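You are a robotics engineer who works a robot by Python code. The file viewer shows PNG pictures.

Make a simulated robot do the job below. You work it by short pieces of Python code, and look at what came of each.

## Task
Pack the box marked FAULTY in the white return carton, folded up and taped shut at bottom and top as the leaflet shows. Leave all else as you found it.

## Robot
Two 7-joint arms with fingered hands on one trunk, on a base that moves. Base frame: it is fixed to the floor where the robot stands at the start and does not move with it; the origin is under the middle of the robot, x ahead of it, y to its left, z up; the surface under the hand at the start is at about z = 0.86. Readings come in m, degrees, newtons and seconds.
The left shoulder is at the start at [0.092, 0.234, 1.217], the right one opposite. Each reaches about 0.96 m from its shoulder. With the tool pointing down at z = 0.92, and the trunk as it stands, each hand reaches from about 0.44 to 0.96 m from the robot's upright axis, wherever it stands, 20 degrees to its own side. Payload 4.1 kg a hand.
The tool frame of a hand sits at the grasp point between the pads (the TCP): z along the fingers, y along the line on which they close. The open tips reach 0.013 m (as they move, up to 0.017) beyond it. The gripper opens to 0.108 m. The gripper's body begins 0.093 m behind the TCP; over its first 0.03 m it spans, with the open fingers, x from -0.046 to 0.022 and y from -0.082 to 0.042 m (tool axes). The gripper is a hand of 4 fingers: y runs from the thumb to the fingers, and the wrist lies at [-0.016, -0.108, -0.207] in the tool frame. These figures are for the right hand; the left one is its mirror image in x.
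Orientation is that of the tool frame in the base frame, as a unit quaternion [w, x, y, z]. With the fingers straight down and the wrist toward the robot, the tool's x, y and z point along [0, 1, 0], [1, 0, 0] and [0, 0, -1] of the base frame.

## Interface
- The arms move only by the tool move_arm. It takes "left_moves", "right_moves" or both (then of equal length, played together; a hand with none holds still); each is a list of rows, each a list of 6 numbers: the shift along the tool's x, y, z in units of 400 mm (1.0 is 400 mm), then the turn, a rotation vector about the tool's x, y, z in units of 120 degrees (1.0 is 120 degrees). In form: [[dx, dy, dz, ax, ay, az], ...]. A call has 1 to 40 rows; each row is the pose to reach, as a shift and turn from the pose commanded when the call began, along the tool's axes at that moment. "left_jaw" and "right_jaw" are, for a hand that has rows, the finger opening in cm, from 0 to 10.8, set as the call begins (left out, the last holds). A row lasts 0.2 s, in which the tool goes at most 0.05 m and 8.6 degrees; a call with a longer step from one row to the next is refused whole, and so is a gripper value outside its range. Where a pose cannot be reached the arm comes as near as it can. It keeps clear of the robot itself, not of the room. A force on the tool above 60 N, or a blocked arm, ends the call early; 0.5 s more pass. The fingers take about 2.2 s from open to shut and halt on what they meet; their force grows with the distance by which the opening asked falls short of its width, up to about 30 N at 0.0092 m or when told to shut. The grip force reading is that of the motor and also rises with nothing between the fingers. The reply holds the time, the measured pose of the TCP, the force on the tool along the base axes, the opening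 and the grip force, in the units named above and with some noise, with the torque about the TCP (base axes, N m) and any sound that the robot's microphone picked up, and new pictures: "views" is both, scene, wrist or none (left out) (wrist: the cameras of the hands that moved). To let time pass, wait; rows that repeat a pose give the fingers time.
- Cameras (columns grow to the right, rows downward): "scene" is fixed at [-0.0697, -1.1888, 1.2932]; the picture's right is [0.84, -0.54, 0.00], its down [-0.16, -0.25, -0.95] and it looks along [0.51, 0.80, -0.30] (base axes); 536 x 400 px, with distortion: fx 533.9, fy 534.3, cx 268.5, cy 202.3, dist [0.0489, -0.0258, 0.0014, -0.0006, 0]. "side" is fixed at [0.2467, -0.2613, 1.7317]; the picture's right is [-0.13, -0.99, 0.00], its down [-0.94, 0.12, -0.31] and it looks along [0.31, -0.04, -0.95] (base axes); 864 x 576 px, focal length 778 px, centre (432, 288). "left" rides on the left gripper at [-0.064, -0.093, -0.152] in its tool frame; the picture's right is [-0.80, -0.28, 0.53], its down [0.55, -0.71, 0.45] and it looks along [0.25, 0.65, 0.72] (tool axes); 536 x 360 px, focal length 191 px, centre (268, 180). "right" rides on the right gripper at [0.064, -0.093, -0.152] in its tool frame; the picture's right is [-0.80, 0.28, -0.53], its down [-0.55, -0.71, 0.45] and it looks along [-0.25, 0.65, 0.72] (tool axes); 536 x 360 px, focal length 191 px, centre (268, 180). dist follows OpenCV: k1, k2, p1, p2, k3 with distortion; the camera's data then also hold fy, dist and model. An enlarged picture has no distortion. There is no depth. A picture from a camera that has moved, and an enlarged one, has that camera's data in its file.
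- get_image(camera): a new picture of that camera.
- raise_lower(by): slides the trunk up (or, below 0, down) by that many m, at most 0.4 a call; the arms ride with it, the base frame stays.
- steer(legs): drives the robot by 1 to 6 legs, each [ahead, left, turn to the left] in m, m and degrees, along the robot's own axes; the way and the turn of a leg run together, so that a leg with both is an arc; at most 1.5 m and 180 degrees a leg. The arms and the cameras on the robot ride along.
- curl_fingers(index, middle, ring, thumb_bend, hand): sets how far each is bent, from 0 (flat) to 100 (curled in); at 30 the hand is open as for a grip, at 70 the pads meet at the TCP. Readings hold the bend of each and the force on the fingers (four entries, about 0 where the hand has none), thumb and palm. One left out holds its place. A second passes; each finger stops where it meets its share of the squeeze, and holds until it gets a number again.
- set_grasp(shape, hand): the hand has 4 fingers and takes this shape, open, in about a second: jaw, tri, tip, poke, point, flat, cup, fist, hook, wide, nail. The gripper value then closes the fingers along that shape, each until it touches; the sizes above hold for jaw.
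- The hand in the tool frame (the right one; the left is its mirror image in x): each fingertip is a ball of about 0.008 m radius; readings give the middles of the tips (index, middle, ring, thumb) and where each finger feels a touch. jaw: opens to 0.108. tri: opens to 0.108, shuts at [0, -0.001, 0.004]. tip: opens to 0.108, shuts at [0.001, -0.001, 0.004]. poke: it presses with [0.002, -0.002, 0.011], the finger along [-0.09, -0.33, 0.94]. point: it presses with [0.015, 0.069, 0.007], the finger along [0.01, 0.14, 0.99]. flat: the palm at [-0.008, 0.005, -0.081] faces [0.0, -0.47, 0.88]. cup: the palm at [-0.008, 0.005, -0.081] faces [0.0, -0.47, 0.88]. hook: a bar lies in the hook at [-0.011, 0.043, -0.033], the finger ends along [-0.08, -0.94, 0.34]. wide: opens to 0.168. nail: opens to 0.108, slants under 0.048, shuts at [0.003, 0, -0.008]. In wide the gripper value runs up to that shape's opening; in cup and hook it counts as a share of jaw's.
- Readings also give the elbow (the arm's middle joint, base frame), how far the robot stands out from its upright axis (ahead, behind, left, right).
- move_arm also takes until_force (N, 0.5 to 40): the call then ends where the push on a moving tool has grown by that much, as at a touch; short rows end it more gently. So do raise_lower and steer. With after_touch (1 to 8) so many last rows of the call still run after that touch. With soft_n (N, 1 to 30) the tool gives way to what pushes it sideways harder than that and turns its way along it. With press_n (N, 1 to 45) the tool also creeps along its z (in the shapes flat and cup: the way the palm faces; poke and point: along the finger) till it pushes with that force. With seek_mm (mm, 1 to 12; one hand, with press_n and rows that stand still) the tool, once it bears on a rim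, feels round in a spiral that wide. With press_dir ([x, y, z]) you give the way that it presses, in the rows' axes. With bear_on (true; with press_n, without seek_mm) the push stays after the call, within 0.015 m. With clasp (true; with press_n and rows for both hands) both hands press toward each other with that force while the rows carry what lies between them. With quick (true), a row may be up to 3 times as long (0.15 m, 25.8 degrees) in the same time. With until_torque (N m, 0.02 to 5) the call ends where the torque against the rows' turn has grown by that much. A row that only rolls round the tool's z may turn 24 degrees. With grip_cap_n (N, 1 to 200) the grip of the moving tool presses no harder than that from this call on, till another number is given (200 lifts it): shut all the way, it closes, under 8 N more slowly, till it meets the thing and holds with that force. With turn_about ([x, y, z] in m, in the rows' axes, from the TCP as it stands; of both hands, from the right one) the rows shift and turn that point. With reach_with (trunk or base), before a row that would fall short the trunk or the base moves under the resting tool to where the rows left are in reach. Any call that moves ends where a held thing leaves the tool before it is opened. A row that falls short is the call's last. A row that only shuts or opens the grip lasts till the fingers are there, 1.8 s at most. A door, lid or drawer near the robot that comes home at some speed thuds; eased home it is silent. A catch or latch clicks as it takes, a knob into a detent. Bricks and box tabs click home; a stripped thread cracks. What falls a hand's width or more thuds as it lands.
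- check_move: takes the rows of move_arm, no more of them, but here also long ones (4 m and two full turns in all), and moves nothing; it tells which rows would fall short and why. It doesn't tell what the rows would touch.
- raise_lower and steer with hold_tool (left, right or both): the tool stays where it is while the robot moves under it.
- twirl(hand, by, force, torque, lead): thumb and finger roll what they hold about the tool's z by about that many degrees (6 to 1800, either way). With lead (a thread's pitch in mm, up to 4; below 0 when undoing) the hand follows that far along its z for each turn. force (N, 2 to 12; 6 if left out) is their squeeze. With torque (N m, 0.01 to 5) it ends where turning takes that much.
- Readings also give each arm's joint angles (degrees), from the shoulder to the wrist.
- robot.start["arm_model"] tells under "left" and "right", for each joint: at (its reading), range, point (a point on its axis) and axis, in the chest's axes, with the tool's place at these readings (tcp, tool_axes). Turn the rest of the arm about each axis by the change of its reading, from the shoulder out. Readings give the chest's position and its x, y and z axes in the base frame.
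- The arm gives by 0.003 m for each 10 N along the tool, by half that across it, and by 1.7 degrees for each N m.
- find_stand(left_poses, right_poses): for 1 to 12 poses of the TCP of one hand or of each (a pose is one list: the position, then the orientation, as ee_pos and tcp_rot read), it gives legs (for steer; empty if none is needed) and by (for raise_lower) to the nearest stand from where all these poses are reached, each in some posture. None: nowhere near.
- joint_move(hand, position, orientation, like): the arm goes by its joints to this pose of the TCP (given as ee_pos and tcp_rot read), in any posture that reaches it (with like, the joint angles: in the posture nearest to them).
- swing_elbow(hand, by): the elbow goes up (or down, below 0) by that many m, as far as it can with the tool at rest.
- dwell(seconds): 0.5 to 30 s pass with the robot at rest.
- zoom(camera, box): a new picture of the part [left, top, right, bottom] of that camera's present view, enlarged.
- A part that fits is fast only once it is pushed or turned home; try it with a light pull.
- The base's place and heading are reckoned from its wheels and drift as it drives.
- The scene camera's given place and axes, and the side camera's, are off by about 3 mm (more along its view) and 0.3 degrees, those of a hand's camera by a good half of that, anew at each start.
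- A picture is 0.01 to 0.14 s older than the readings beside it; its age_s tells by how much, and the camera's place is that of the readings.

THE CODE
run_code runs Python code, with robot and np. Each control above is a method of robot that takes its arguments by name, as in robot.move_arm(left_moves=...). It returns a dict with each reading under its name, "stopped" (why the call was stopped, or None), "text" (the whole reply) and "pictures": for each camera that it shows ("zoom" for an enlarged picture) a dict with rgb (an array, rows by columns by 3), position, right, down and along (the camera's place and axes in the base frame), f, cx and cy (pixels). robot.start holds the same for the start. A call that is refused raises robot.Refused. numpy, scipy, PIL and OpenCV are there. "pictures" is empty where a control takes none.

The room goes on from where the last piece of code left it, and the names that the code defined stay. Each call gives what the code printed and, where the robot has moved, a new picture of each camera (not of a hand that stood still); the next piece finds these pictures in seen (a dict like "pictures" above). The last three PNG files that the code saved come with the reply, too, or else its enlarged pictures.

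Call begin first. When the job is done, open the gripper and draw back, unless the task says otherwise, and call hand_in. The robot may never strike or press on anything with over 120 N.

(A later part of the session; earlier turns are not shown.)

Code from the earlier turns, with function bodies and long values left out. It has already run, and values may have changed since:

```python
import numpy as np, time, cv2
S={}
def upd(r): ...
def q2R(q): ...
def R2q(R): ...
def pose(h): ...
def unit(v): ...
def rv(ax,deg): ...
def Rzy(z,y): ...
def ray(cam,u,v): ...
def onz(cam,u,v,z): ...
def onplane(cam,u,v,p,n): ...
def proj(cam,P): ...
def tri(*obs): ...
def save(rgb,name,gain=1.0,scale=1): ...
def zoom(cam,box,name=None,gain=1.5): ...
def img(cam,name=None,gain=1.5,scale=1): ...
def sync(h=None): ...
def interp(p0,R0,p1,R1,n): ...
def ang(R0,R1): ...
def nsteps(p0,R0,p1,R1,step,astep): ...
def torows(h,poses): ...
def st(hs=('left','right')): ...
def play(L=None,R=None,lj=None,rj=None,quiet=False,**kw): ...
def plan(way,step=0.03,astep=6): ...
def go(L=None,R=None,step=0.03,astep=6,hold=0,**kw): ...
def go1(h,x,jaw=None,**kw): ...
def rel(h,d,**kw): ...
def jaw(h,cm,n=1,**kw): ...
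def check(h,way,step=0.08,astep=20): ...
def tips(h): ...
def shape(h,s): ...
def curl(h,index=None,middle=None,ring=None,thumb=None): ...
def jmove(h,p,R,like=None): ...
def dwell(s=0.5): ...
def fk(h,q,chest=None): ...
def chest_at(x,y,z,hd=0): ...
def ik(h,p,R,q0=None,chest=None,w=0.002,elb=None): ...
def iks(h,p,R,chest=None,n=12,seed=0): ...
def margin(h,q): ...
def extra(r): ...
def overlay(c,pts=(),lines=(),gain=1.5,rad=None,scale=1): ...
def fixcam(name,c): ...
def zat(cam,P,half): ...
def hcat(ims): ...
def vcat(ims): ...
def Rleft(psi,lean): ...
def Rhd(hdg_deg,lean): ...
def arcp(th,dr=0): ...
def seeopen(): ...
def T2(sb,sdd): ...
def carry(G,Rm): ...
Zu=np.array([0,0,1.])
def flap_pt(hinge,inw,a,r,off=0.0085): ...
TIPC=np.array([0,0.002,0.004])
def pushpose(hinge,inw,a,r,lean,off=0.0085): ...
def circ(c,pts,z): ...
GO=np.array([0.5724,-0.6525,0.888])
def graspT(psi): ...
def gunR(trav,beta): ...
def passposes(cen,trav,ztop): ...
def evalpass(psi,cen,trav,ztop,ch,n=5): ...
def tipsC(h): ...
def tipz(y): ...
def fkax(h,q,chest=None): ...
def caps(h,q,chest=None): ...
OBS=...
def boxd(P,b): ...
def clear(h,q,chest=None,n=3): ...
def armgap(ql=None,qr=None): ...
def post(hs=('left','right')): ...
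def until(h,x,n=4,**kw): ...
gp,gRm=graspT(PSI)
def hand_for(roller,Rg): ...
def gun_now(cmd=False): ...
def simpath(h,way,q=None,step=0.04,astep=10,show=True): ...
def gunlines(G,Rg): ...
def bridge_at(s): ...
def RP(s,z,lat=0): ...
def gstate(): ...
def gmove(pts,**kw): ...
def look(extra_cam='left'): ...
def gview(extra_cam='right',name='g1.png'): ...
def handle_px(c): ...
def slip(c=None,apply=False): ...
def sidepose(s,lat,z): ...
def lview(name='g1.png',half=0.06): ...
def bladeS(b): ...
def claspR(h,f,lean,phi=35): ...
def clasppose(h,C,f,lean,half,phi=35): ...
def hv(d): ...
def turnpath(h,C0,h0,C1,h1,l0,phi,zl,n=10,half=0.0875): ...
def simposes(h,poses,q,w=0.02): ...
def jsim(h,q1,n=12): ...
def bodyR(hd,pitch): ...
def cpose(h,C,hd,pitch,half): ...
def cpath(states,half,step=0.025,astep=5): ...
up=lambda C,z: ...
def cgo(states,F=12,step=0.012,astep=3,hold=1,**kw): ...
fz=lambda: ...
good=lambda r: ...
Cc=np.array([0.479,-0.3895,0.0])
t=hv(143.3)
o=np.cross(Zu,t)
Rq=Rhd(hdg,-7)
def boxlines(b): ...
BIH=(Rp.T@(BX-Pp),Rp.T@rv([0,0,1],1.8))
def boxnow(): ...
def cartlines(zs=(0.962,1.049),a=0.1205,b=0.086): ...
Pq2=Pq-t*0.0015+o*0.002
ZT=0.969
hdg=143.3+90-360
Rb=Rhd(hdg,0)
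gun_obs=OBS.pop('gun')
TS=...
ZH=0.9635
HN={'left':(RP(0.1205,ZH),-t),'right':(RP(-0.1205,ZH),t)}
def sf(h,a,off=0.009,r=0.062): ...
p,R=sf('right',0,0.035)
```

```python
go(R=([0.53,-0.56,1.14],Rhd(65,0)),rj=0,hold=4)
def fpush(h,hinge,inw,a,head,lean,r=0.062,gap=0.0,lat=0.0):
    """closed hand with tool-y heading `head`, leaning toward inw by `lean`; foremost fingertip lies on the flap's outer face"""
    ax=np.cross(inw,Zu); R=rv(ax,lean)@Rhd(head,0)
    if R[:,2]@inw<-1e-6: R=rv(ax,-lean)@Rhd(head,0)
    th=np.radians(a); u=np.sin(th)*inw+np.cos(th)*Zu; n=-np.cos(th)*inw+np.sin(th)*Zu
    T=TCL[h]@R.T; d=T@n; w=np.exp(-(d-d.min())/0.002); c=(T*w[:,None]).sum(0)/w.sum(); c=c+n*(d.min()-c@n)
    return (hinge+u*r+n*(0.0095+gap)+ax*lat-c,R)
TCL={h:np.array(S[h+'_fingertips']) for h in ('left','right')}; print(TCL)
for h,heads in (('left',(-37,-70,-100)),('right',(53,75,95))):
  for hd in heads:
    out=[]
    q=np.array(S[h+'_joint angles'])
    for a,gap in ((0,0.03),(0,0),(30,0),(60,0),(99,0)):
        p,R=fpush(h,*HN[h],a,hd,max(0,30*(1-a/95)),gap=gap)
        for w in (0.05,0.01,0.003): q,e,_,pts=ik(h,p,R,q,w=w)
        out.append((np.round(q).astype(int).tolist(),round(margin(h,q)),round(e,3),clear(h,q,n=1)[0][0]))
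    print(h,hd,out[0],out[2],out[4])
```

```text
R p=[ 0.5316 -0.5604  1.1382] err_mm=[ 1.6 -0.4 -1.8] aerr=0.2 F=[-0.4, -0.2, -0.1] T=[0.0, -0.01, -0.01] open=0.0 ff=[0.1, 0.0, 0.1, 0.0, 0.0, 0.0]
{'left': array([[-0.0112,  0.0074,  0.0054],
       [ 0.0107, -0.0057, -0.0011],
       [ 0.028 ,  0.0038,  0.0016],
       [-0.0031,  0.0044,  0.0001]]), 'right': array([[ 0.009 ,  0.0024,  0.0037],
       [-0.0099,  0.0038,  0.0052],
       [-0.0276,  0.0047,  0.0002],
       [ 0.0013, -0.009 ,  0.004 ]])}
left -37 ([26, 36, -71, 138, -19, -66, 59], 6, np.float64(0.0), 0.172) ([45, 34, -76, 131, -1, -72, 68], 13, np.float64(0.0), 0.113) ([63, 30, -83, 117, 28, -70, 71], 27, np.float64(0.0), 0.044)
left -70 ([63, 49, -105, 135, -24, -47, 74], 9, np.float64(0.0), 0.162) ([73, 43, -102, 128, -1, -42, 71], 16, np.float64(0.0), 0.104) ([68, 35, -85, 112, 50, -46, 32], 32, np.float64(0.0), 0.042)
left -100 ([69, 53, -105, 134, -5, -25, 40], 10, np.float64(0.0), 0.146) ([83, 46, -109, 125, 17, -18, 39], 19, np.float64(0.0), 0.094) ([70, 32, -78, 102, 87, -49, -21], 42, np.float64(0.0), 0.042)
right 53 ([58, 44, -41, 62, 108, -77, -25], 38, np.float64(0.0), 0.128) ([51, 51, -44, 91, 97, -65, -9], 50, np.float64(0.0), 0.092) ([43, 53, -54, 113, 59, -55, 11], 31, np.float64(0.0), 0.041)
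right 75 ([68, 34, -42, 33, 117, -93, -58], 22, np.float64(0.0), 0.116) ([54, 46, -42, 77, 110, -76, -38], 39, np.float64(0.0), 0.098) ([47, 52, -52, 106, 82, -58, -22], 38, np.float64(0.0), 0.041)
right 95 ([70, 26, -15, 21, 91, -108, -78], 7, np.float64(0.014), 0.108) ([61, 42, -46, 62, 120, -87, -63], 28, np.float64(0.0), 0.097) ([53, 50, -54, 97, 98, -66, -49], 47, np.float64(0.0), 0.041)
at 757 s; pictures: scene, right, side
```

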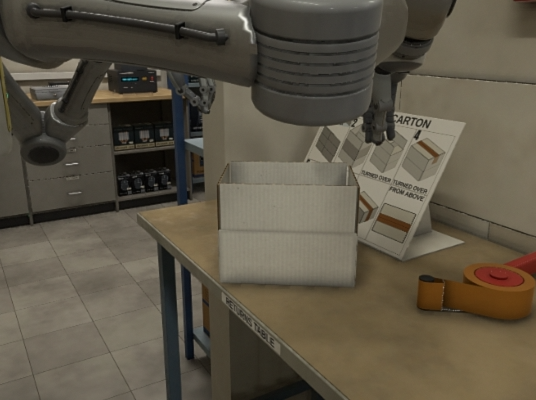

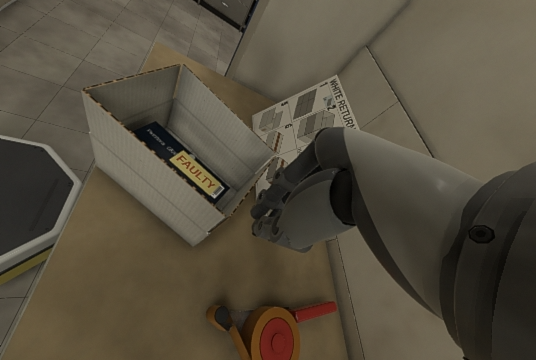

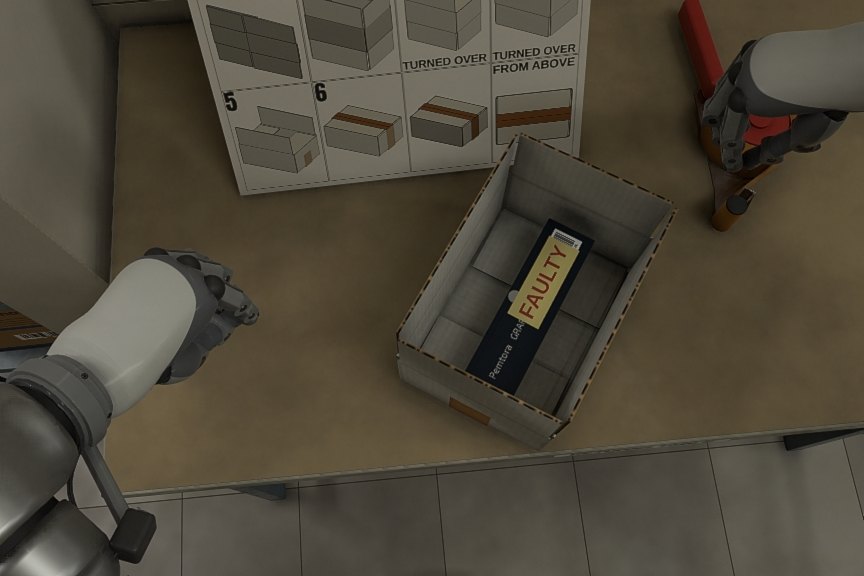

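```python
r=upd(robot.raise_lower(by=0.04)); extra(r); sync()
go(L=(None,None),R=(None,None),lj=3,rj=3,hold=2,quiet=True)
go(L=(None,None),R=(None,None),lj=0.6,rj=0.6,hold=3)
TCL={h:np.array(S[h+'_fingertips']) for h in ('left','right')}; print(TCL)
HD={'left':-45,'right':53.3}; LT={'left':0.0,'right':-0.008}
print(np.cross(t,Zu)@o)
def sf(h,a,gap=0.0,r=0.062): 
    p,R=fpush(h,*HN[h],a,HD[h],max(0,30*(1-a/95)),r=r,gap=gap); return (p+o*LT[h],R)
pre={h:sf(h,0,0.022) for h in HN}
for h in HN: check(h,[(pre[h][0]+[0,0,0.08],pre[h][1]),pre[h],sf(h,0),sf(h,50),sf(h,99)])
go(L=[(pre['left'][0]+[0,0,0.08],pre['left'][1]),pre['left']],R=[(pre['right'][0]+[0,0,0.08],pre['right'][1]),pre['right']],step=0.025,hold=2); post()
for h in HN: T=tips(h); print(h,((T-Cc)@t).round(4),((T-Cc)@o).round(4),T[:,2])
```

```text
L p=[ 0.4404 -0.1205  1.1797] err_mm=[-1.9  0.4  0.1] aerr=0.0 F=[0.6, -0.1, -0.2] T=[0.0, -0.03, -0.01] open=0.0065 ff=[0.0, 0.0, 0.0, 0.0, 0.1, 0.0]
 R p=[ 0.5325 -0.5613  1.1785] err_mm=[-0.5 -0.2  0.2] aerr=0.2 F=[-0.8, -0.1, 0.5] T=[0.01, 0.0, -0.02] open=0.0059 ff=[0.0, 0.1, 0.1, 0.0, 0.0, 0.1]
{'left': array([[-0.0091,  0.0115,  0.0049],
       [ 0.0098,  0.0087,  0.0036],
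       [ 0.0285,  0.0109,  0.0005],
       [-0.0013, -0.011 ,  0.0028]]), 'right': array([[ 0.0089,  0.0104,  0.0061],
       [-0.0105,  0.011 ,  0.0043],
       [-0.0264,  0.0105,  0.001 ],
       [-0.0001, -0.012 ,  0.0035]])}
-1.0
every row is in reach
left fingertips at the last pose, as now bent (base frame): [[0.435, -0.369, 0.963], [0.448, -0.355, 0.963], [0.461, -0.343, 0.967], [0.425, -0.348, 0.964]]
every row is in reach
right fingertips at the last pose, as now bent (base frame): [[0.515, -0.404, 0.962], [0.531, -0.415, 0.963], [0.544, -0.425, 0.966], [0.509, -0.427, 0.964]]
 L p=[ 0.3364 -0.3018  1.0211] err_mm=[-1.1  1.2  0.4] aerr=0.1 F=[0.2, -0.1, -0.5] T=[-0.03, 0.0, -0.02] open=0.0052 ff=[0.0, 0.1, 0.0, 0.0, 0.0, 0.0]
 R p=[ 0.6074 -0.4876  1.0254] err_mm=[-0.8  0.9 -1. ] aerr=0.5 F=[-0.3, 0.5, -0.2] T=[0.03, 0.02, -0.04] open=0.0059 ff=[0.1, 0.0, 0.1, 0.0, 0.0, 0.1]
    left [60, 41, -111, 131, -32, -68, 98] elb [0.2977, 0.1482, 1.2279] [(0.168, 'wrist', 'carton'), (0.19, 'cam', 'carton')]
    right [55, 43, -42, 63, 106, -75, -26] elb [0.2948, -0.6955, 1.237] [(0.127, 'cam', 'carton'), (0.132, 'wrist', 'carton')]
left [0.1556 0.1534 0.1535 0.1758] [ 0.0252  0.0067 -0.0117  0.0131] [1.0213 1.024  1.0281 1.0123]
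right [-0.1508 -0.1685 -0.184  -0.16  ] [-0.0084 -0.0091 -0.0087  0.0139] [1.0245 1.0164 1.0114 1.0224]
at 769 s; pictures: scene, right, left, side
```

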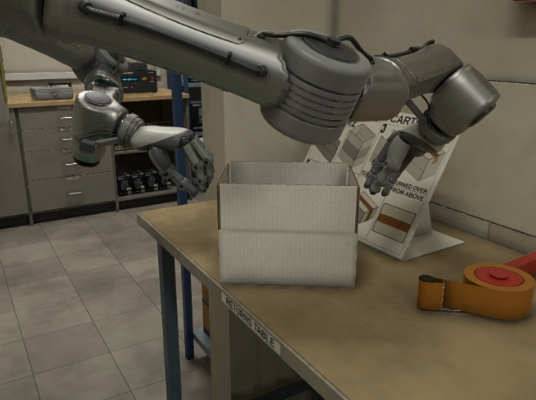

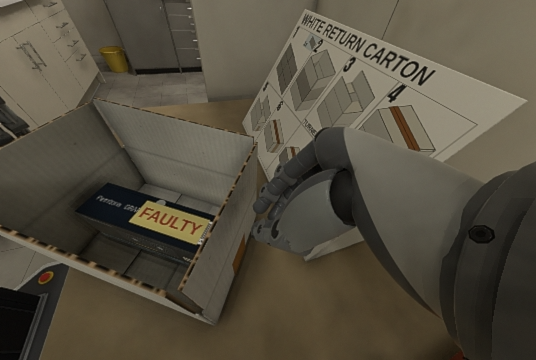

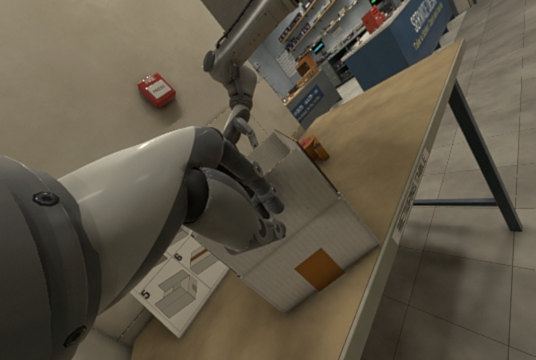

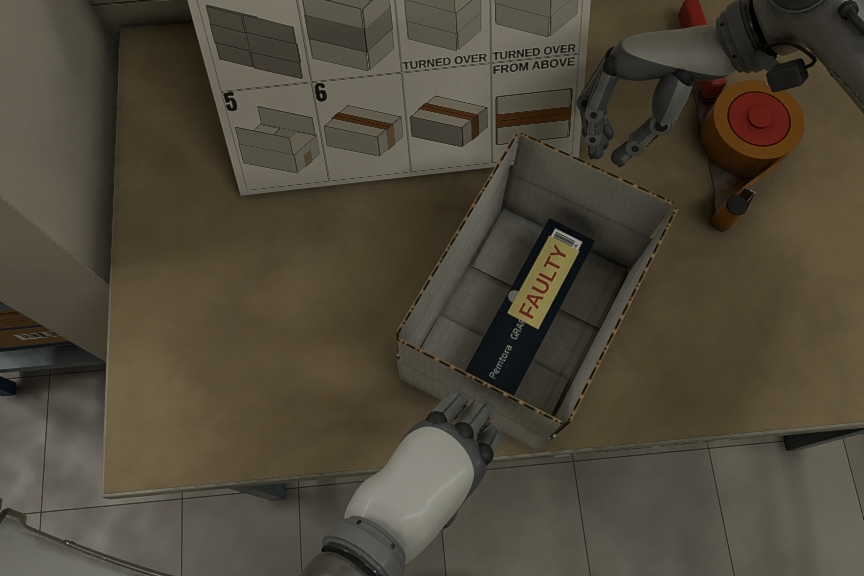

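```python
go(L=sf('left',0),R=sf('right',0),step=0.005)
for a0,a1 in ((0,30),(30,60)):
    A_=np.arange(a0+3,a1+1,3)
    r=play([sf('left',a) for a in A_]+[sf('left',a1)]*2,[sf('right',a) for a in A_]+[sf('right',a1)]*2)
    if r['stopped']: break
```

```text
L p=[ 0.354  -0.3148  1.0213] err_mm=[-1.1  1.4  0.6] aerr=0.1 F=[-0.6, 0.7, -0.1] T=[0.04, -0.01, -0.02] open=0.005 ff=[0.0, 1.0, 0.0, 0.0, 0.0, 0.0]
 R p=[ 0.5888 -0.4744  1.0255] err_mm=[-1.8  1.  -0.9] aerr=0.5 F=[1.5, -0.2, -0.6] T=[0.02, -0.02, -0.03] open=0.0059 ff=[1.4, 0.0, 0.0, 0.0, 0.1, 0.0]
 L p=[ 0.3849 -0.3289  1.0201] err_mm=[-1.7  0.4 -0.8] aerr=0.1 F=[-3.2, 2.5, 0.3] T=[-0.02, -0.02, 0.03] open=0.0051 ff=[0.1, 3.1, 0.1, 0.1, 0.0, 0.0]
 R p=[ 0.5627 -0.4548  1.0254] err_mm=[-1.8  0.9  0.8] aerr=0.4 F=[2.0, -4.0, 2.2] T=[0.0, 0.0, -0.02] open=0.0056 ff=[4.1, 0.1, 0.0, 0.0, 0.0, 0.1]
 L p=[ 0.4101 -0.3418  1.0072] err_mm=[-1.9 -1.5  2. ] aerr=0.4 F=[-2.0, 0.7, 3.0] T=[0.02, -0.04, 0.02] open=0.0054 ff=[0.1, 3.5, 0.1, 0.1, 0.0, 0.1]
 R p=[ 0.5415 -0.4387  1.0087] err_mm=[-1.7 -0.1  1.3] aerr=0.4 F=[2.1, -2.4, 2.2] T=[0.01, 0.02, -0.03] open=0.0062 ff=[3.4, 0.0, 0.0, 0.0, 0.0, 0.0]
at 776 s; pictures: scene, right, left, side
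```

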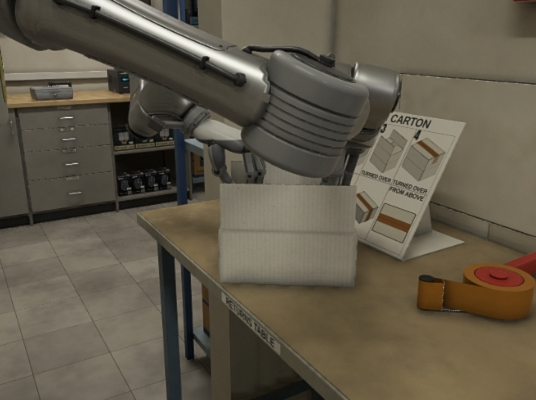

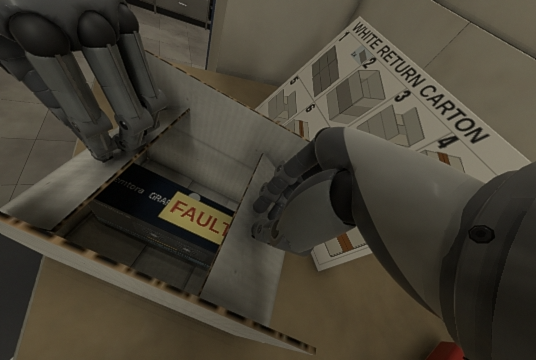

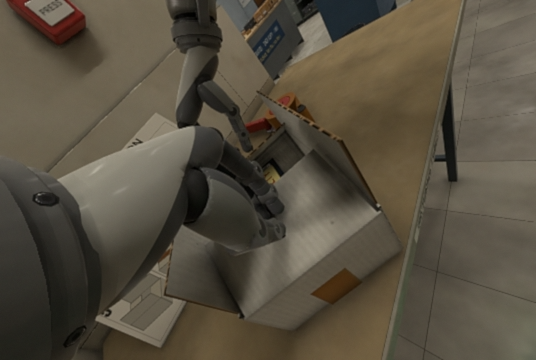

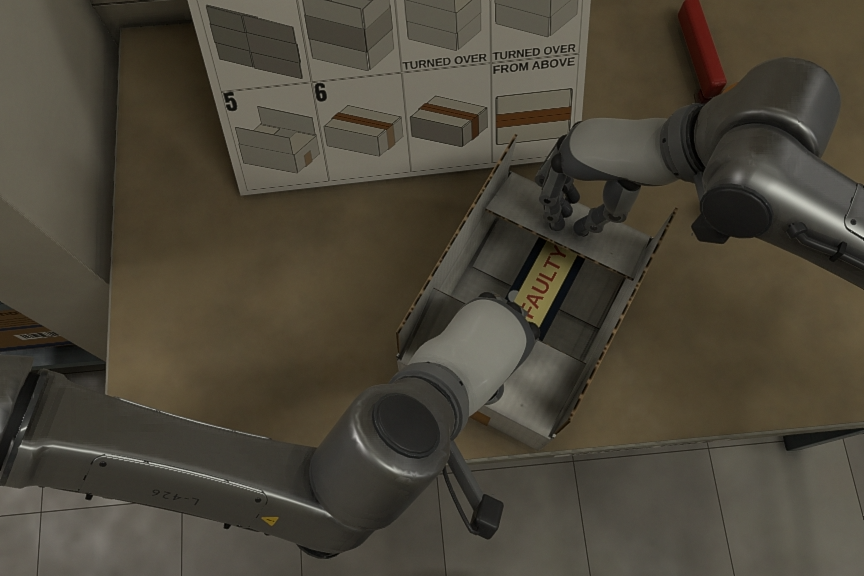

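```python
A_=np.arange(63,94,3)
r=play([sf('left',a) for a in A_]+[sf('left',93)]*2,[sf('right',a) for a in A_]+[sf('right',93)]*2)
AA={'left':93,'right':93}
for i in range(8):
    mv=[h for h in AA if S[h+'_mean force'][2]<9]
    if not mv: break
    for h in mv: AA[h]+=2
    r=play([sf('left',AA['left'])]*3,[sf('right',AA['right'])]*3,quiet=True); print(AA,S['left_mean force'],S['right_mean force'])
dwell(2); st(); post(); print(armgap())
for h in HN: T=tips(h); print(h,((T-Cc)@t).round(4),((T-Cc)@o).round(4),T[:,2])
```

```text
L p=[ 0.4292 -0.3501  0.9754] err_mm=[-0.9  1.1  1.2] aerr=0.3 F=[-0.5, -0.7, 3.2] T=[0.02, 0.08, 0.01] open=0.006 ff=[0.0, 0.5, 0.0, 0.1, 3.0, 0.0]
 R p=[ 0.5223 -0.4215  0.9771] err_mm=[-2.   0.7  1.9] aerr=0.3 F=[0.7, -0.7, 2.3] T=[-0.04, 0.03, 0.04] open=0.0064 ff=[0.6, 0.0, 0.0, 0.1, 1.5, 0.1]
{'left': 95, 'right': 95} [-1.13, 0.94, 4.6] [0.79, -0.46, 2.27]
{'left': 97, 'right': 97} [-1.17, 1.21, 4.15] [0.53, -0.1, 2.34]
{'left': 99, 'right': 99} [-0.66, 0.74, 3.32] [1.38, -0.1, 1.95]
{'left': 101, 'right': 101} [-0.97, 1.33, 8.63] [0.54, -0.22, 2.39]
{'left': 103, 'right': 103} [-2.64, 2.11, 13.2] [0.86, -0.68, 2.67]
{'left': 103, 'right': 105} [-2.52, 2.36, 11.86] [1.55, -0.32, 5.64]
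{'left': 103, 'right': 107} [-2.33, 2.26, 11.39] [2.44, -0.57, 8.85]
{'left': 103, 'right': 109} [-1.88, 2.2, 11.5] [2.54, -0.39, 12.63]
 L p=[ 0.4344 -0.3567  0.9669] err_mm=[-2.5  0.7  3.9] aerr=0.2 F=[-1.5, 1.4, 10.0] T=[0.08, 0.16, 0.0] open=0.0055 ff=[0.0, 0.1, 0.0, 0.0, 9.8, 0.0]
 R p=[ 0.5066 -0.4125  0.9643] err_mm=[-1.5  1.1  9.2] aerr=0.7 F=[0.2, -2.2, 15.1] T=[-0.05, -0.26, -0.08] open=0.0057 ff=[0.1, 14.1, 0.0, 0.1, 0.1, 0.0]
    left [82, 29, -111, 111, 23, -46, 90] elb [0.37, 0.0345, 1.3293] [(0.044, 'wrist', 'carton'), (0.054, 'cam', 'carton')]
    right [39, 50, -55, 112, 53, -53, 10] elb [0.2126, -0.7541, 1.1804] [(0.039, 'wrist', 'carton'), (0.041, 'cam', 'carton')]
(0.078, 'cam', 'j6')
left [0.0468 0.0431 0.0405 0.0666] [ 0.0104 -0.0087 -0.0263 -0.0008] [0.9623 0.9618 0.9664 0.9638]
right [-0.0271 -0.0466 -0.0623 -0.0357] [-0.0089 -0.008  -0.0086  0.0127] [0.9603 0.9602 0.9636 0.9611]
at 789 s; pictures: scene, right, left, side
```

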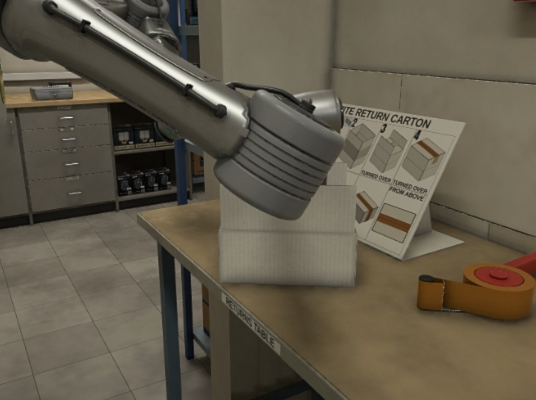

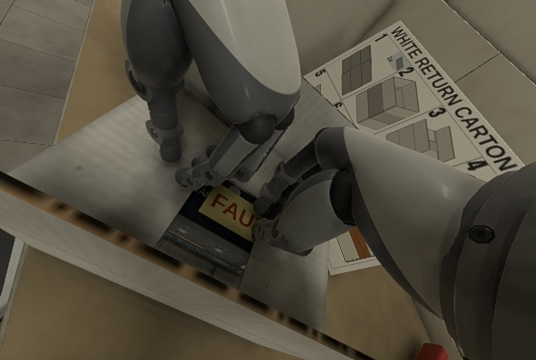

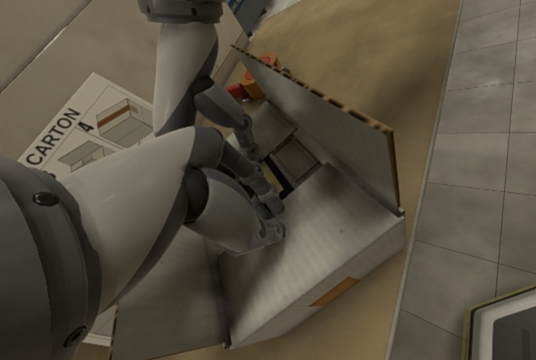

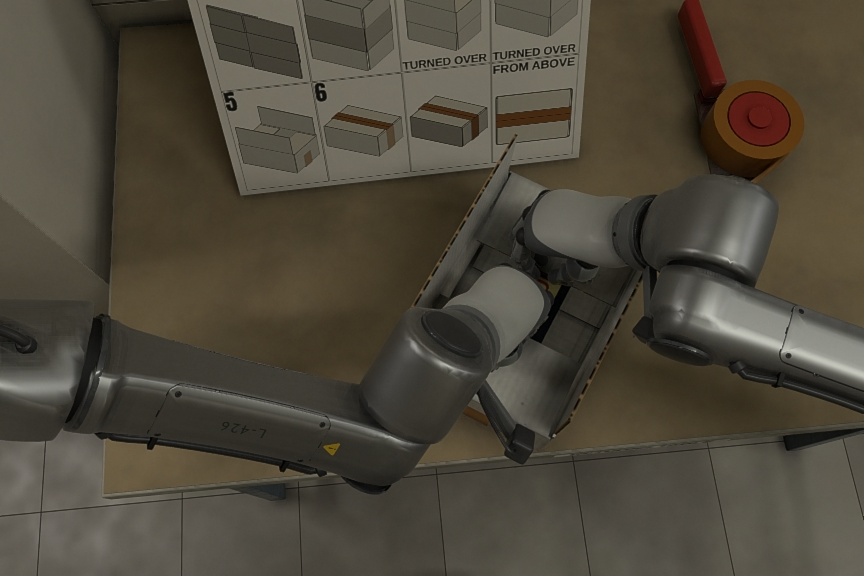

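```python
go(L=[sf('left',90),(sf('left',90)[0]+[0,0,0.04],None)],R=[sf('right',90),(sf('right',90)[0]+[0,0,0.04],None)],step=0.006,hold=1)
go(L=(RP(0.07,1.10,-0.02),Rhd(-36.7,0)),R=(RP(-0.07,1.10,0.10),Rhd(53.3,10)),hold=1); post()
k1=zat('side',RP(0,0.98),0.17); save(overlay(k1,gain=1.8,scale=1.3),'a.png')
```

```text
L p=[ 0.4268 -0.349   1.0155] err_mm=[-1.7  0.9 -2.1] aerr=0.2 F=[0.5, 0.1, 0.6] T=[0.0, -0.01, 0.03] open=0.0052 ff=[0.0, 0.0, 0.0, 0.1, 0.2, 0.1]
 R p=[ 0.5252 -0.4221  1.0181] err_mm=[-1.4  1.7 -0.8] aerr=0.5 F=[0.6, -0.3, 0.1] T=[0.02, -0.01, -0.03] open=0.0058 ff=[0.0, 0.0, 0.0, 0.1, 0.0, 0.1]
 L p=[ 0.4349 -0.3305  1.0982] err_mm=[ 0.1  1.1 -1.8] aerr=0.2 F=[-0.5, -0.2, -0.4] T=[-0.02, 0.0, 0.0] open=0.0052 ff=[0.1, 0.0, 0.0, 0.0, 0.0, 0.1]
 R p=[ 0.4734 -0.51    1.0998] err_mm=[-2.   1.5 -0.2] aerr=0.3 F=[-0.1, 0.1, -0.5] T=[0.0, 0.03, 0.0] open=0.0058 ff=[0.0, 0.0, 0.0, 0.0, 0.0, 0.0]
    left [96, 38, -106, 126, 37, -54, 95] elb [0.3626, 0.0584, 1.443] [(0.169, 'elbow', 'pillar'), (0.176, 'wrist', 'carton')]
    right [34, 74, -40, 127, 74, -44, 3] elb [0.1293, -0.8503, 1.2854] [(0.192, 'wrist', 'carton'), (0.2, 'cam', 'carton')]
at 794 s; pictures: scene, right, left, side, a.png
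```

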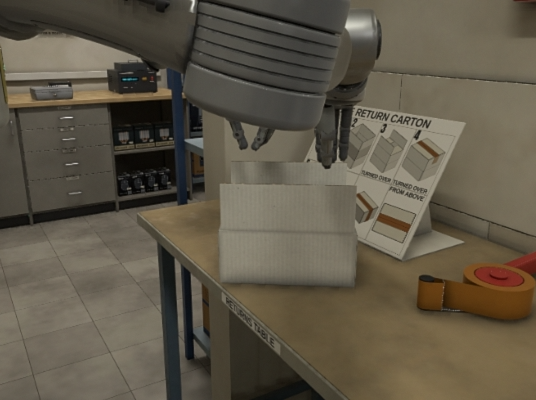

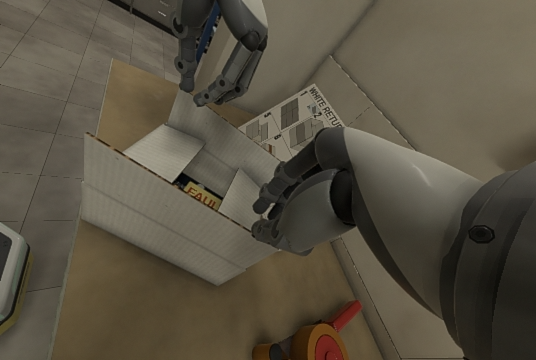

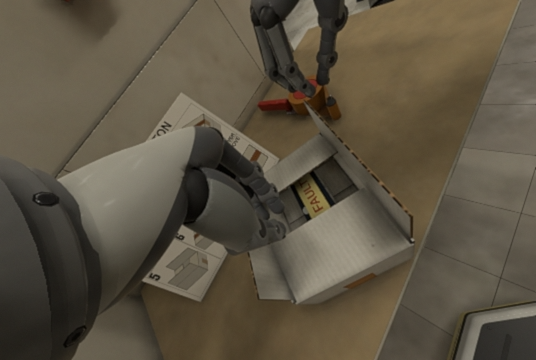

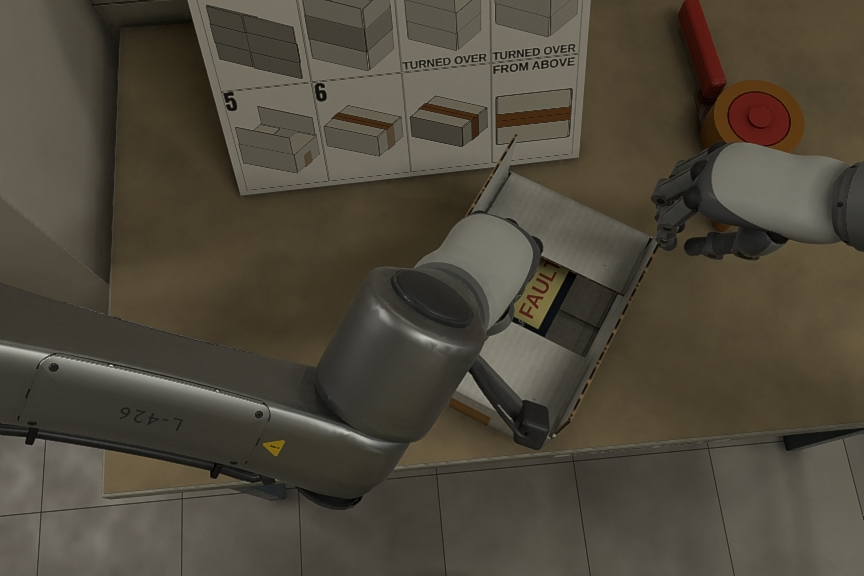

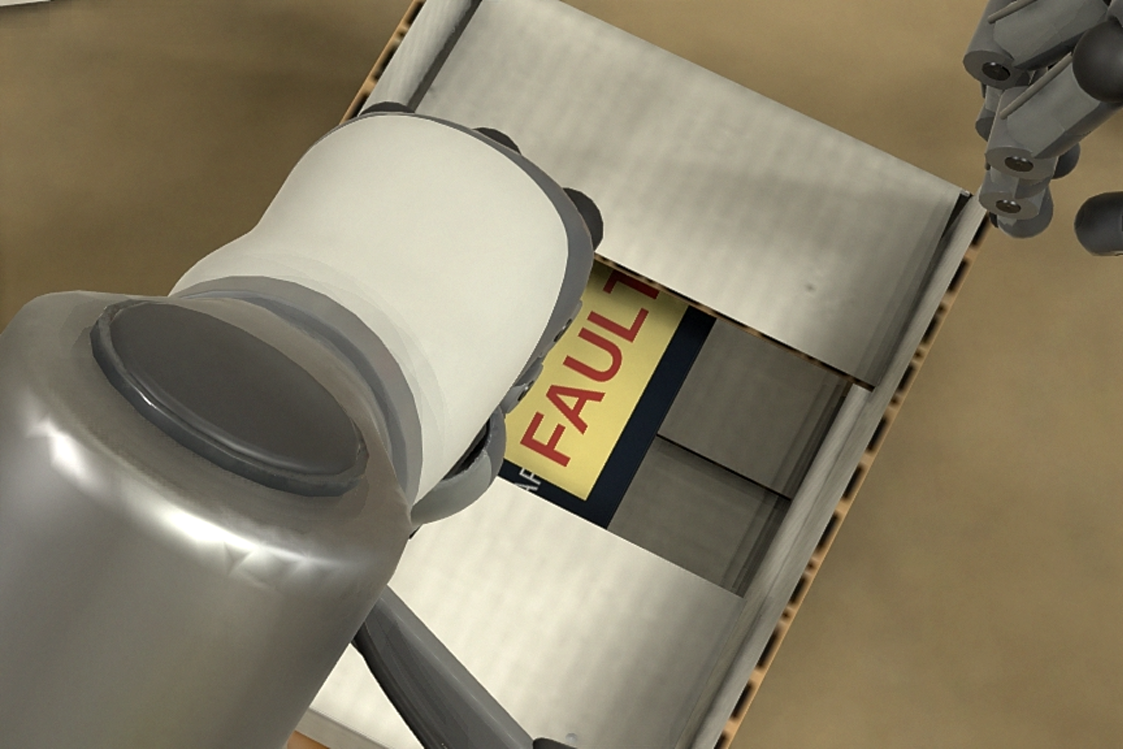

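```python
ZHL=0.9655
HL={'right':(RP(-0.01,ZHL,0.0865),-o),'left':(RP(0.0,ZHL,-0.0865),o)}
def lf(h,a,lean,gap=0.0,r=0.062): return fpush(h,*HL[h],a,53.3 if h=='right' else hdg,lean,r=r,gap=gap)
pr=lf('right',0,30,0.02)
check('right',[(pr[0]+[0,0,0.06],pr[1]),pr,lf('right',55,25),lf('right',90,10)])
go(R=[(pr[0]+[0,0,0.06],pr[1]),pr],hold=1); post(['right'])
Rl=Rhd(-36.7,0)
go(L=(RP(0.0,1.08,-0.018),Rl),lj=10.8,hold=6)
go(L=(RP(0.0,1.015,-0.018),Rl),step=0.015,hold=1)
T=tips('left'); print(((T-Cc)@t).round(4),((T-Cc)@o).round(4),T[:,2]); post(['left']); print(armgap())
```

```text
every row is in reach
right fingertips at the last pose, as now bent (base frame): [[0.471, -0.4, 0.978], [0.487, -0.411, 0.978], [0.5, -0.421, 0.981], [0.465, -0.422, 0.975]]
 R p=[ 0.4065 -0.4962  1.0251] err_mm=[-1.2 -0.2 -1.1] aerr=0.3 F=[-0.1, 0.0, 0.0] T=[0.03, 0.02, 0.02] open=0.0058 ff=[0.1, 0.1, 0.0, 0.0, 0.0, 0.1]
    right [7, 72, -37, 131, 60, -14, -4] elb [0.0242, -0.8617, 1.2267] [(0.167, 'wrist', 'carton'), (0.181, 'cam', 'carton')]
 L p=[ 0.4894 -0.3754  1.0802] err_mm=[-0.4 -0.3  0.2] aerr=0.3 F=[0.2, -0.3, -0.7] T=[0.0, 0.0, 0.0] open=0.1041 ff=[0.1, 0.0, 0.0, 0.0, 0.0, 0.0]
 L p=[ 0.4887 -0.3741  1.0142] err_mm=[-1.1  1.  -0.8] aerr=0.3 F=[-0.7, 0.7, -0.1] T=[0.0, -0.02, -0.01] open=0.1041 ff=[0.1, 0.1, 0.1, 0.0, 0.0, 0.0]
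[-0.0605 -0.0605 -0.0608  0.0616] [-0.0094 -0.0278 -0.0458 -0.0251] [1.0101 1.0101 1.0132 1.012 ]
    left [89, 28, -108, 106, 34, -47, 92] elb [0.3763, 0.0101, 1.3741] [(0.088, 'j6', 'carton'), (0.089, 'wrist', 'carton')]
(0.192, 'cam', 'wrist')
at 800 s; pictures: scene, right, left, side
```

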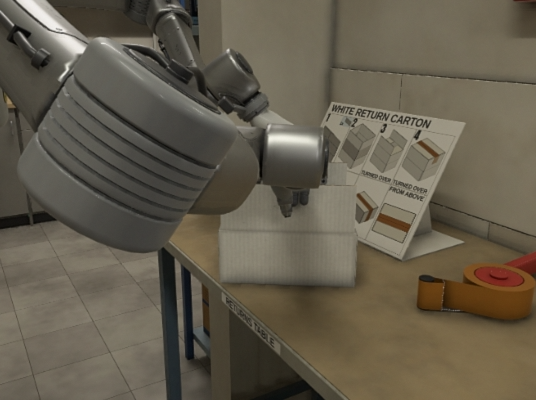

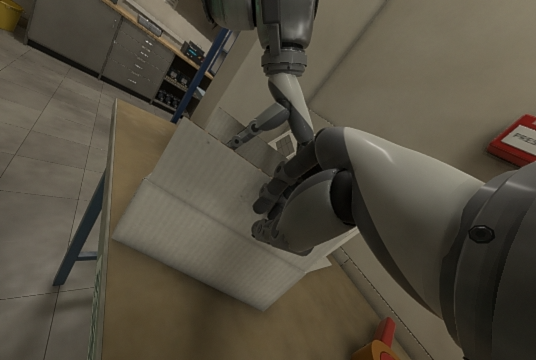

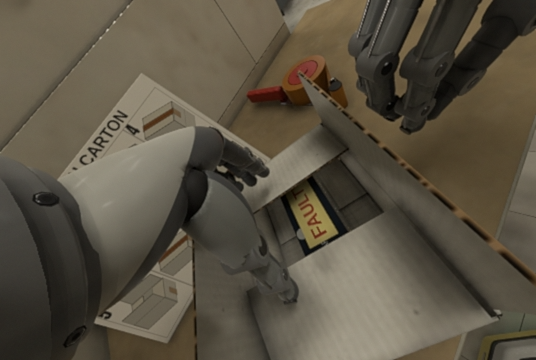

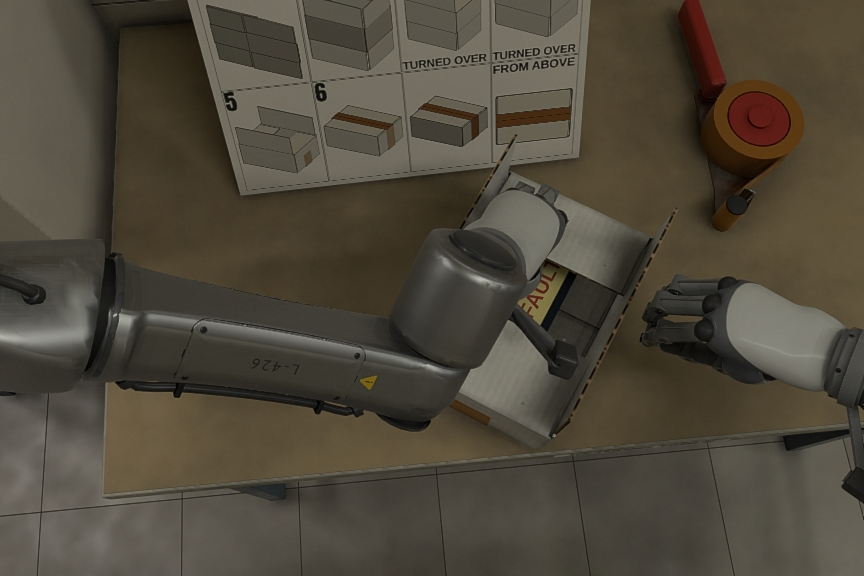

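```python
r=go(L=(RP(0.0,0.970,-0.018),Rl),step=0.005,hold=1)
r=go(L=(None,None),hold=6,press_n=18,bear_on=True)
T=tips('left'); print(((T-Cc)@t).round(4),((T-Cc)@o).round(4),T[:,2])
go(R=lf('right',0,30),step=0.005,hold=1)
for a0,a1 in ((0,24),(24,54)):
    A_=np.arange(a0+3,a1+1,3)
    r=play(R=[lf('right',a,30-a/10) for a in A_]+[lf('right',a1,30-a1/10)]*2); st(['left'])
    if r['stopped'] or np.linalg.norm(S['right_mean force'])>12: break
print(armgap())
```

```text
L p=[ 0.4887 -0.3736  0.9704] err_mm=[-1.1  1.5  0.4] aerr=0.5 F=[0.8, -0.3, 2.8] T=[0.05, -0.05, 0.0] open=0.1045 ff=[0.0, 1.8, 0.0, 0.1, 1.7, 0.0]
 L p=[ 0.4887 -0.3744  0.9638] err_mm=[0. 0. 0.] aerr=0.0 F=[-4.2, 3.3, 20.0] T=[-0.15, -0.46, 0.04] open=0.1005 ff=[0.0, 14.6, 0.1, 0.0, 5.4, 0.0]
[-0.0607 -0.0604 -0.061   0.0619] [-0.0091 -0.028  -0.0454 -0.025 ] [0.9612 0.961  0.9645 0.9616]
 R p=[ 0.4169 -0.4796  1.0267] err_mm=[-2.7  0.4  0.5] aerr=0.3 F=[-1.7, -1.5, -0.1] T=[0.04, -0.03, -0.03] open=0.005 ff=[0.0, 1.5, 0.1, 0.1, 0.1, 0.0]
 R p=[ 0.4342 -0.4619  1.0266] err_mm=[-3.1 -0.8  0.7] aerr=0.5 F=[-4.0, -3.4, -1.0] T=[0.07, -0.08, -0.01] open=0.005 ff=[0.2, 4.7, 0.0, 0.1, 0.0, 0.0]
 L p=[ 0.4887 -0.3743  0.964 ] err_mm=[0.  0.1 0.2] aerr=0.4 F=[-2.6, 5.5, 16.7] T=[-0.12, -0.46, 0.01] open=0.0991 ff=[0.1, 12.8, 0.0, 0.0, 4.8, 0.1]
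 R p=[ 0.4526 -0.4391  1.0129] err_mm=[-3.3  0.4  2. ] aerr=0.3 F=[-3.2, -4.0, 1.6] T=[0.0, -0.02, -0.06] open=0.005 ff=[3.0, 2.7, 0.0, 0.0, 0.1, 0.1]
 L p=[ 0.4886 -0.3743  0.9639] err_mm=[-0.1  0.1  0.1] aerr=0.5 F=[-2.7, 4.2, 16.3] T=[-0.05, -0.36, 0.02] open=0.0992 ff=[0.0, 12.0, 0.0, 0.0, 5.2, 0.0]
(0.109, 'cam', 'cam')
at 811 s; pictures: scene, right, left, side
```

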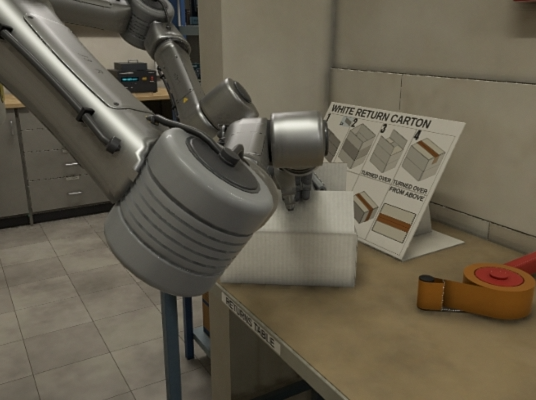

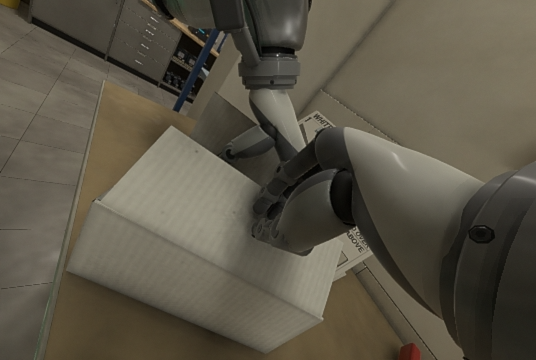

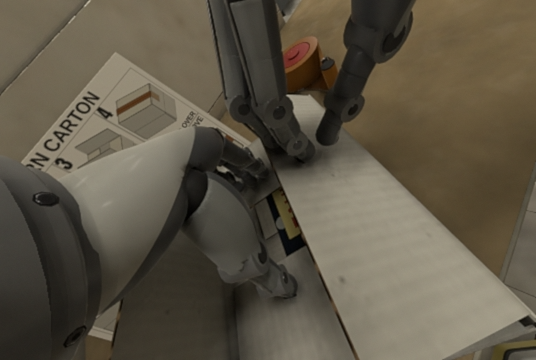

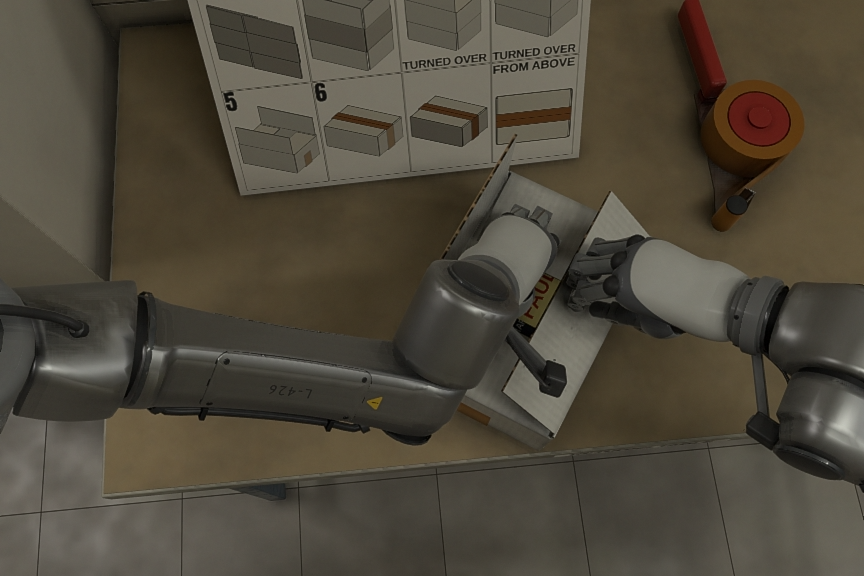

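```python
r=play(R=[lf('right',a,30-a/10) for a in (57,60,63,63)]); st(['left'])
p=pose('left')[0]
go(L=[(RP(0.0,0.985,-0.022),Rl),(RP(0.0,1.09,-0.03),Rl)],step=0.007,hold=1); st(['right']); sync('left')
A_=np.arange(66,88,3)
r=play(R=[lf('right',a,30-a/10-(a-63)/2.5) for a in A_]+[lf('right',87,12)]*2); print(S['right_mean force'])
T=tips('right'); print(((T-Cc)@t).round(4),((T-Cc)@o).round(4),T[:,2]); post()
```

```text
R p=[ 0.4564 -0.431   1.0065] err_mm=[-4.3  2.2  2.2] aerr=0.5 F=[-2.3, -1.3, 2.1] T=[0.04, 0.03, 0.04] open=0.0064 ff=[3.7, 0.5, 0.1, 0.0, 0.0, 0.0]
 L p=[ 0.4887 -0.3745  0.9637] err_mm=[ 0.  -0.1 -0.1] aerr=0.5 F=[-3.0, 3.6, 19.0] T=[-0.12, -0.33, 0.03] open=0.0989 ff=[0.0, 12.3, 0.0, 0.0, 6.3, 0.1]
 L p=[ 0.4991 -0.3676  1.081 ] err_mm=[ 2.2 -2.2 -9. ] aerr=1.4 F=[-0.2, -0.4, -0.5] T=[0.02, -0.02, -0.02] open=0.1037 ff=[0.0, 0.0, 0.0, 0.1, 0.0, 0.0]
 R p=[ 0.458  -0.4318  1.0058] err_mm=[-2.7  1.4  1.5] aerr=0.5 F=[-0.1, -0.1, 2.8] T=[0.08, -0.02, 0.04] open=0.0063 ff=[3.1, 0.0, 0.0, 0.0, 0.0, 0.1]
 R p=[ 0.4703 -0.4176  0.9859] err_mm=[-2.5 -1.7  2.3] aerr=0.5 F=[-2.6, -2.4, 6.6] T=[-0.07, 0.08, 0.01] open=0.0033 ff=[0.0, 0.0, 0.0, 0.0, 5.6, 0.0]
[-3.48, -4.07, 2.76]
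[-0.0003 -0.0199 -0.0362 -0.0089] [0.016  0.0164 0.0172 0.037 ] [0.9832 0.9839 0.9872 0.9799]
    left [96, 32, -106, 110, 46, -46, 87] elb [0.3713, 0.0172, 1.4327] [(0.154, 'j6', 'carton'), (0.159, 'wrist', 'carton')]
    right [26, 52, -45, 121, 48, -46, 8] elb [0.1473, -0.7822, 1.1498] [(0.056, 'wrist', 'carton'), (0.065, 'cam', 'carton')]
at 821 s; pictures: scene, right, left, side
```

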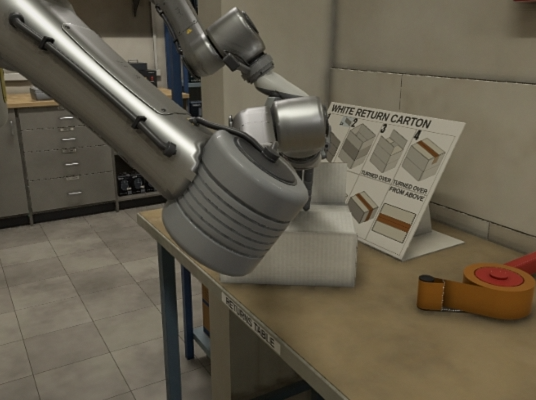

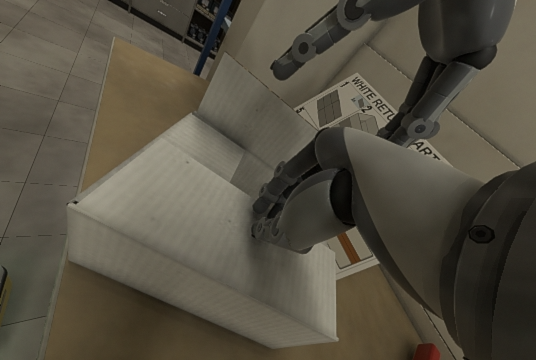

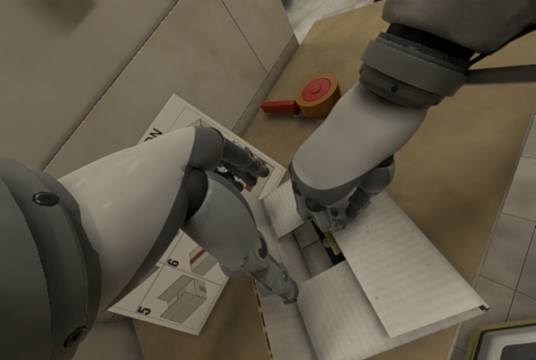

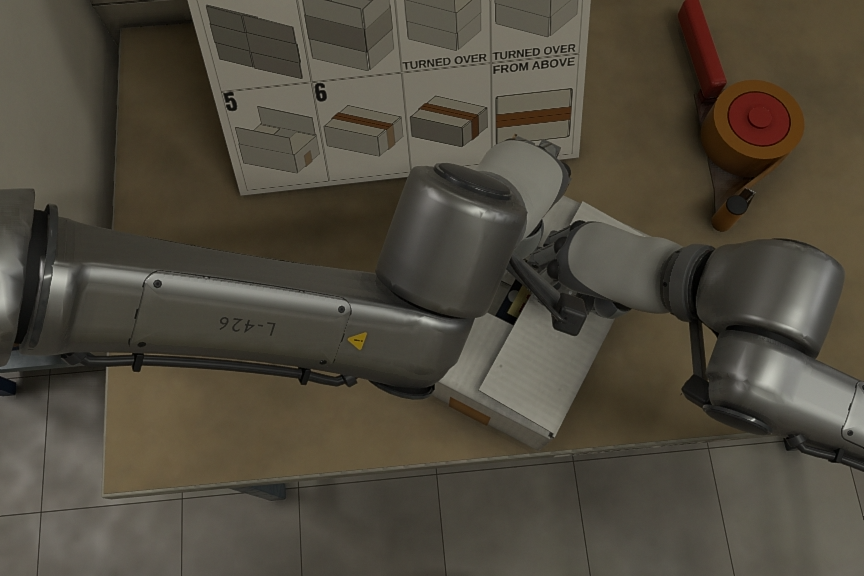

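```python
go(L=[(RP(0.03,1.12,-0.10),Rl),([0.47,-0.15,1.17],Rhd(-70,10))],lj=0.6,hold=1); post(['left'])
Rr=Rhd(53.3,18)
go(R=[(pose('right')[0]+[0,0,0.035]+o*0.015,Rr),(RP(-0.04,1.02,0.042),Rr),(RP(-0.04,0.984,0.036),Rr)],step=0.006,hold=1)
r=go(R=(None,None),hold=7,press_n=16,press_dir=[float(x) for x in Rr.T@(-Zu)],bear_on=True)
T=tips('right'); print(((T-Cc)@t).round(4),((T-Cc)@o).round(4),T[:,2])
TCL['left']=np.array(S['left_fingertips']); print(TCL['left'])
HL['left']=(RP(0.04,ZHL,-0.0865),o)
pl=lf('left',0,28,0.02); pl_up=(pl[0]+[0,0,0.09],pl[1])
for a,l,g in ((0,28,0.02),(45,24,0),(90,15,0)):
    p,R=lf('left',a,l,g); print(a,p.round(3),[(np.round(q).astype(int).tolist(),round(margin('left',q)),clear('left',q,n=1)[0]) for q,pts in sorted(iks('left',p,R,n=8),key=lambda s:-margin('left',s[0]))[:3]])
```

```text
L p=[ 0.472  -0.1475  1.1686] err_mm=[ 2.   2.5 -1.4] aerr=0.7 F=[-0.1, -0.3, 0.3] T=[-0.02, -0.02, 0.01] open=0.0077 ff=[0.0, 0.0, 0.0, 0.0, 0.0, 0.0]
    left [116, 65, -138, 124, 53, 8, 42] elb [0.2488, 0.1877, 1.5668] [(0.141, 'wrist', 'pillar'), (0.192, 'fore', 'pillar')]
 R p=[ 0.4886 -0.4411  0.9859] err_mm=[-1.   1.2  1.9] aerr=0.4 F=[-1.4, -2.4, 5.0] T=[-0.07, 0.05, 0.02] open=0.0054 ff=[0.0, 0.0, 0.0, 0.0, 4.9, 0.0]
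 R p=[ 0.4875 -0.4423  0.9823] err_mm=[0. 0. 0.] aerr=0.0 F=[-2.3, -2.0, 15.4] T=[-0.13, 0.16, 0.02] open=0.0059 ff=[0.0, 0.1, 0.0, 0.0, 15.8, 0.0]
[-0.0288 -0.0484 -0.0647 -0.0371] [0.0253 0.0257 0.0269 0.0468] [0.9809 0.9816 0.9848 0.9766]
[[-0.0076  0.01    0.0043]
 [ 0.0101  0.0109  0.0041]
 [ 0.0279  0.0113  0.0004]
 [-0.0003 -0.0118  0.0035]]
0 [ 0.516 -0.258  1.025] [([71, 24, -97, 37, -15, 88, 59], 27, (0.097, 'fore', 'pillar')), ([90, 15, -134, 34, -153, -90, -124], 11, (0.106, 'wrist', 'leaflet')), ([91, -8, 146, 56, 96, 114, 23], 1, (0.106, 'wrist', 'leaflet'))]
45 [ 0.48  -0.315  1.016] [([69, 24, -88, 49, -27, 76, 68], 39, (0.099, 'wrist', 'carton')), ([96, 13, -135, 49, -152, -76, -125], 12, (0.099, 'wrist', 'carton')), ([97, -19, 146, 69, 101, 111, 20], 1, (0.099, 'wrist', 'carton'))]
90 [ 0.457 -0.352  0.981] [([70, 21, -90, 54, -37, 66, 75], 44, (0.044, 'wrist', 'carton')), ([100, 7, -137, 55, -152, -63, -125], 10, (0.044, 'wrist', 'carton'))]
at 831 s; pictures: scene, right, left, side
```

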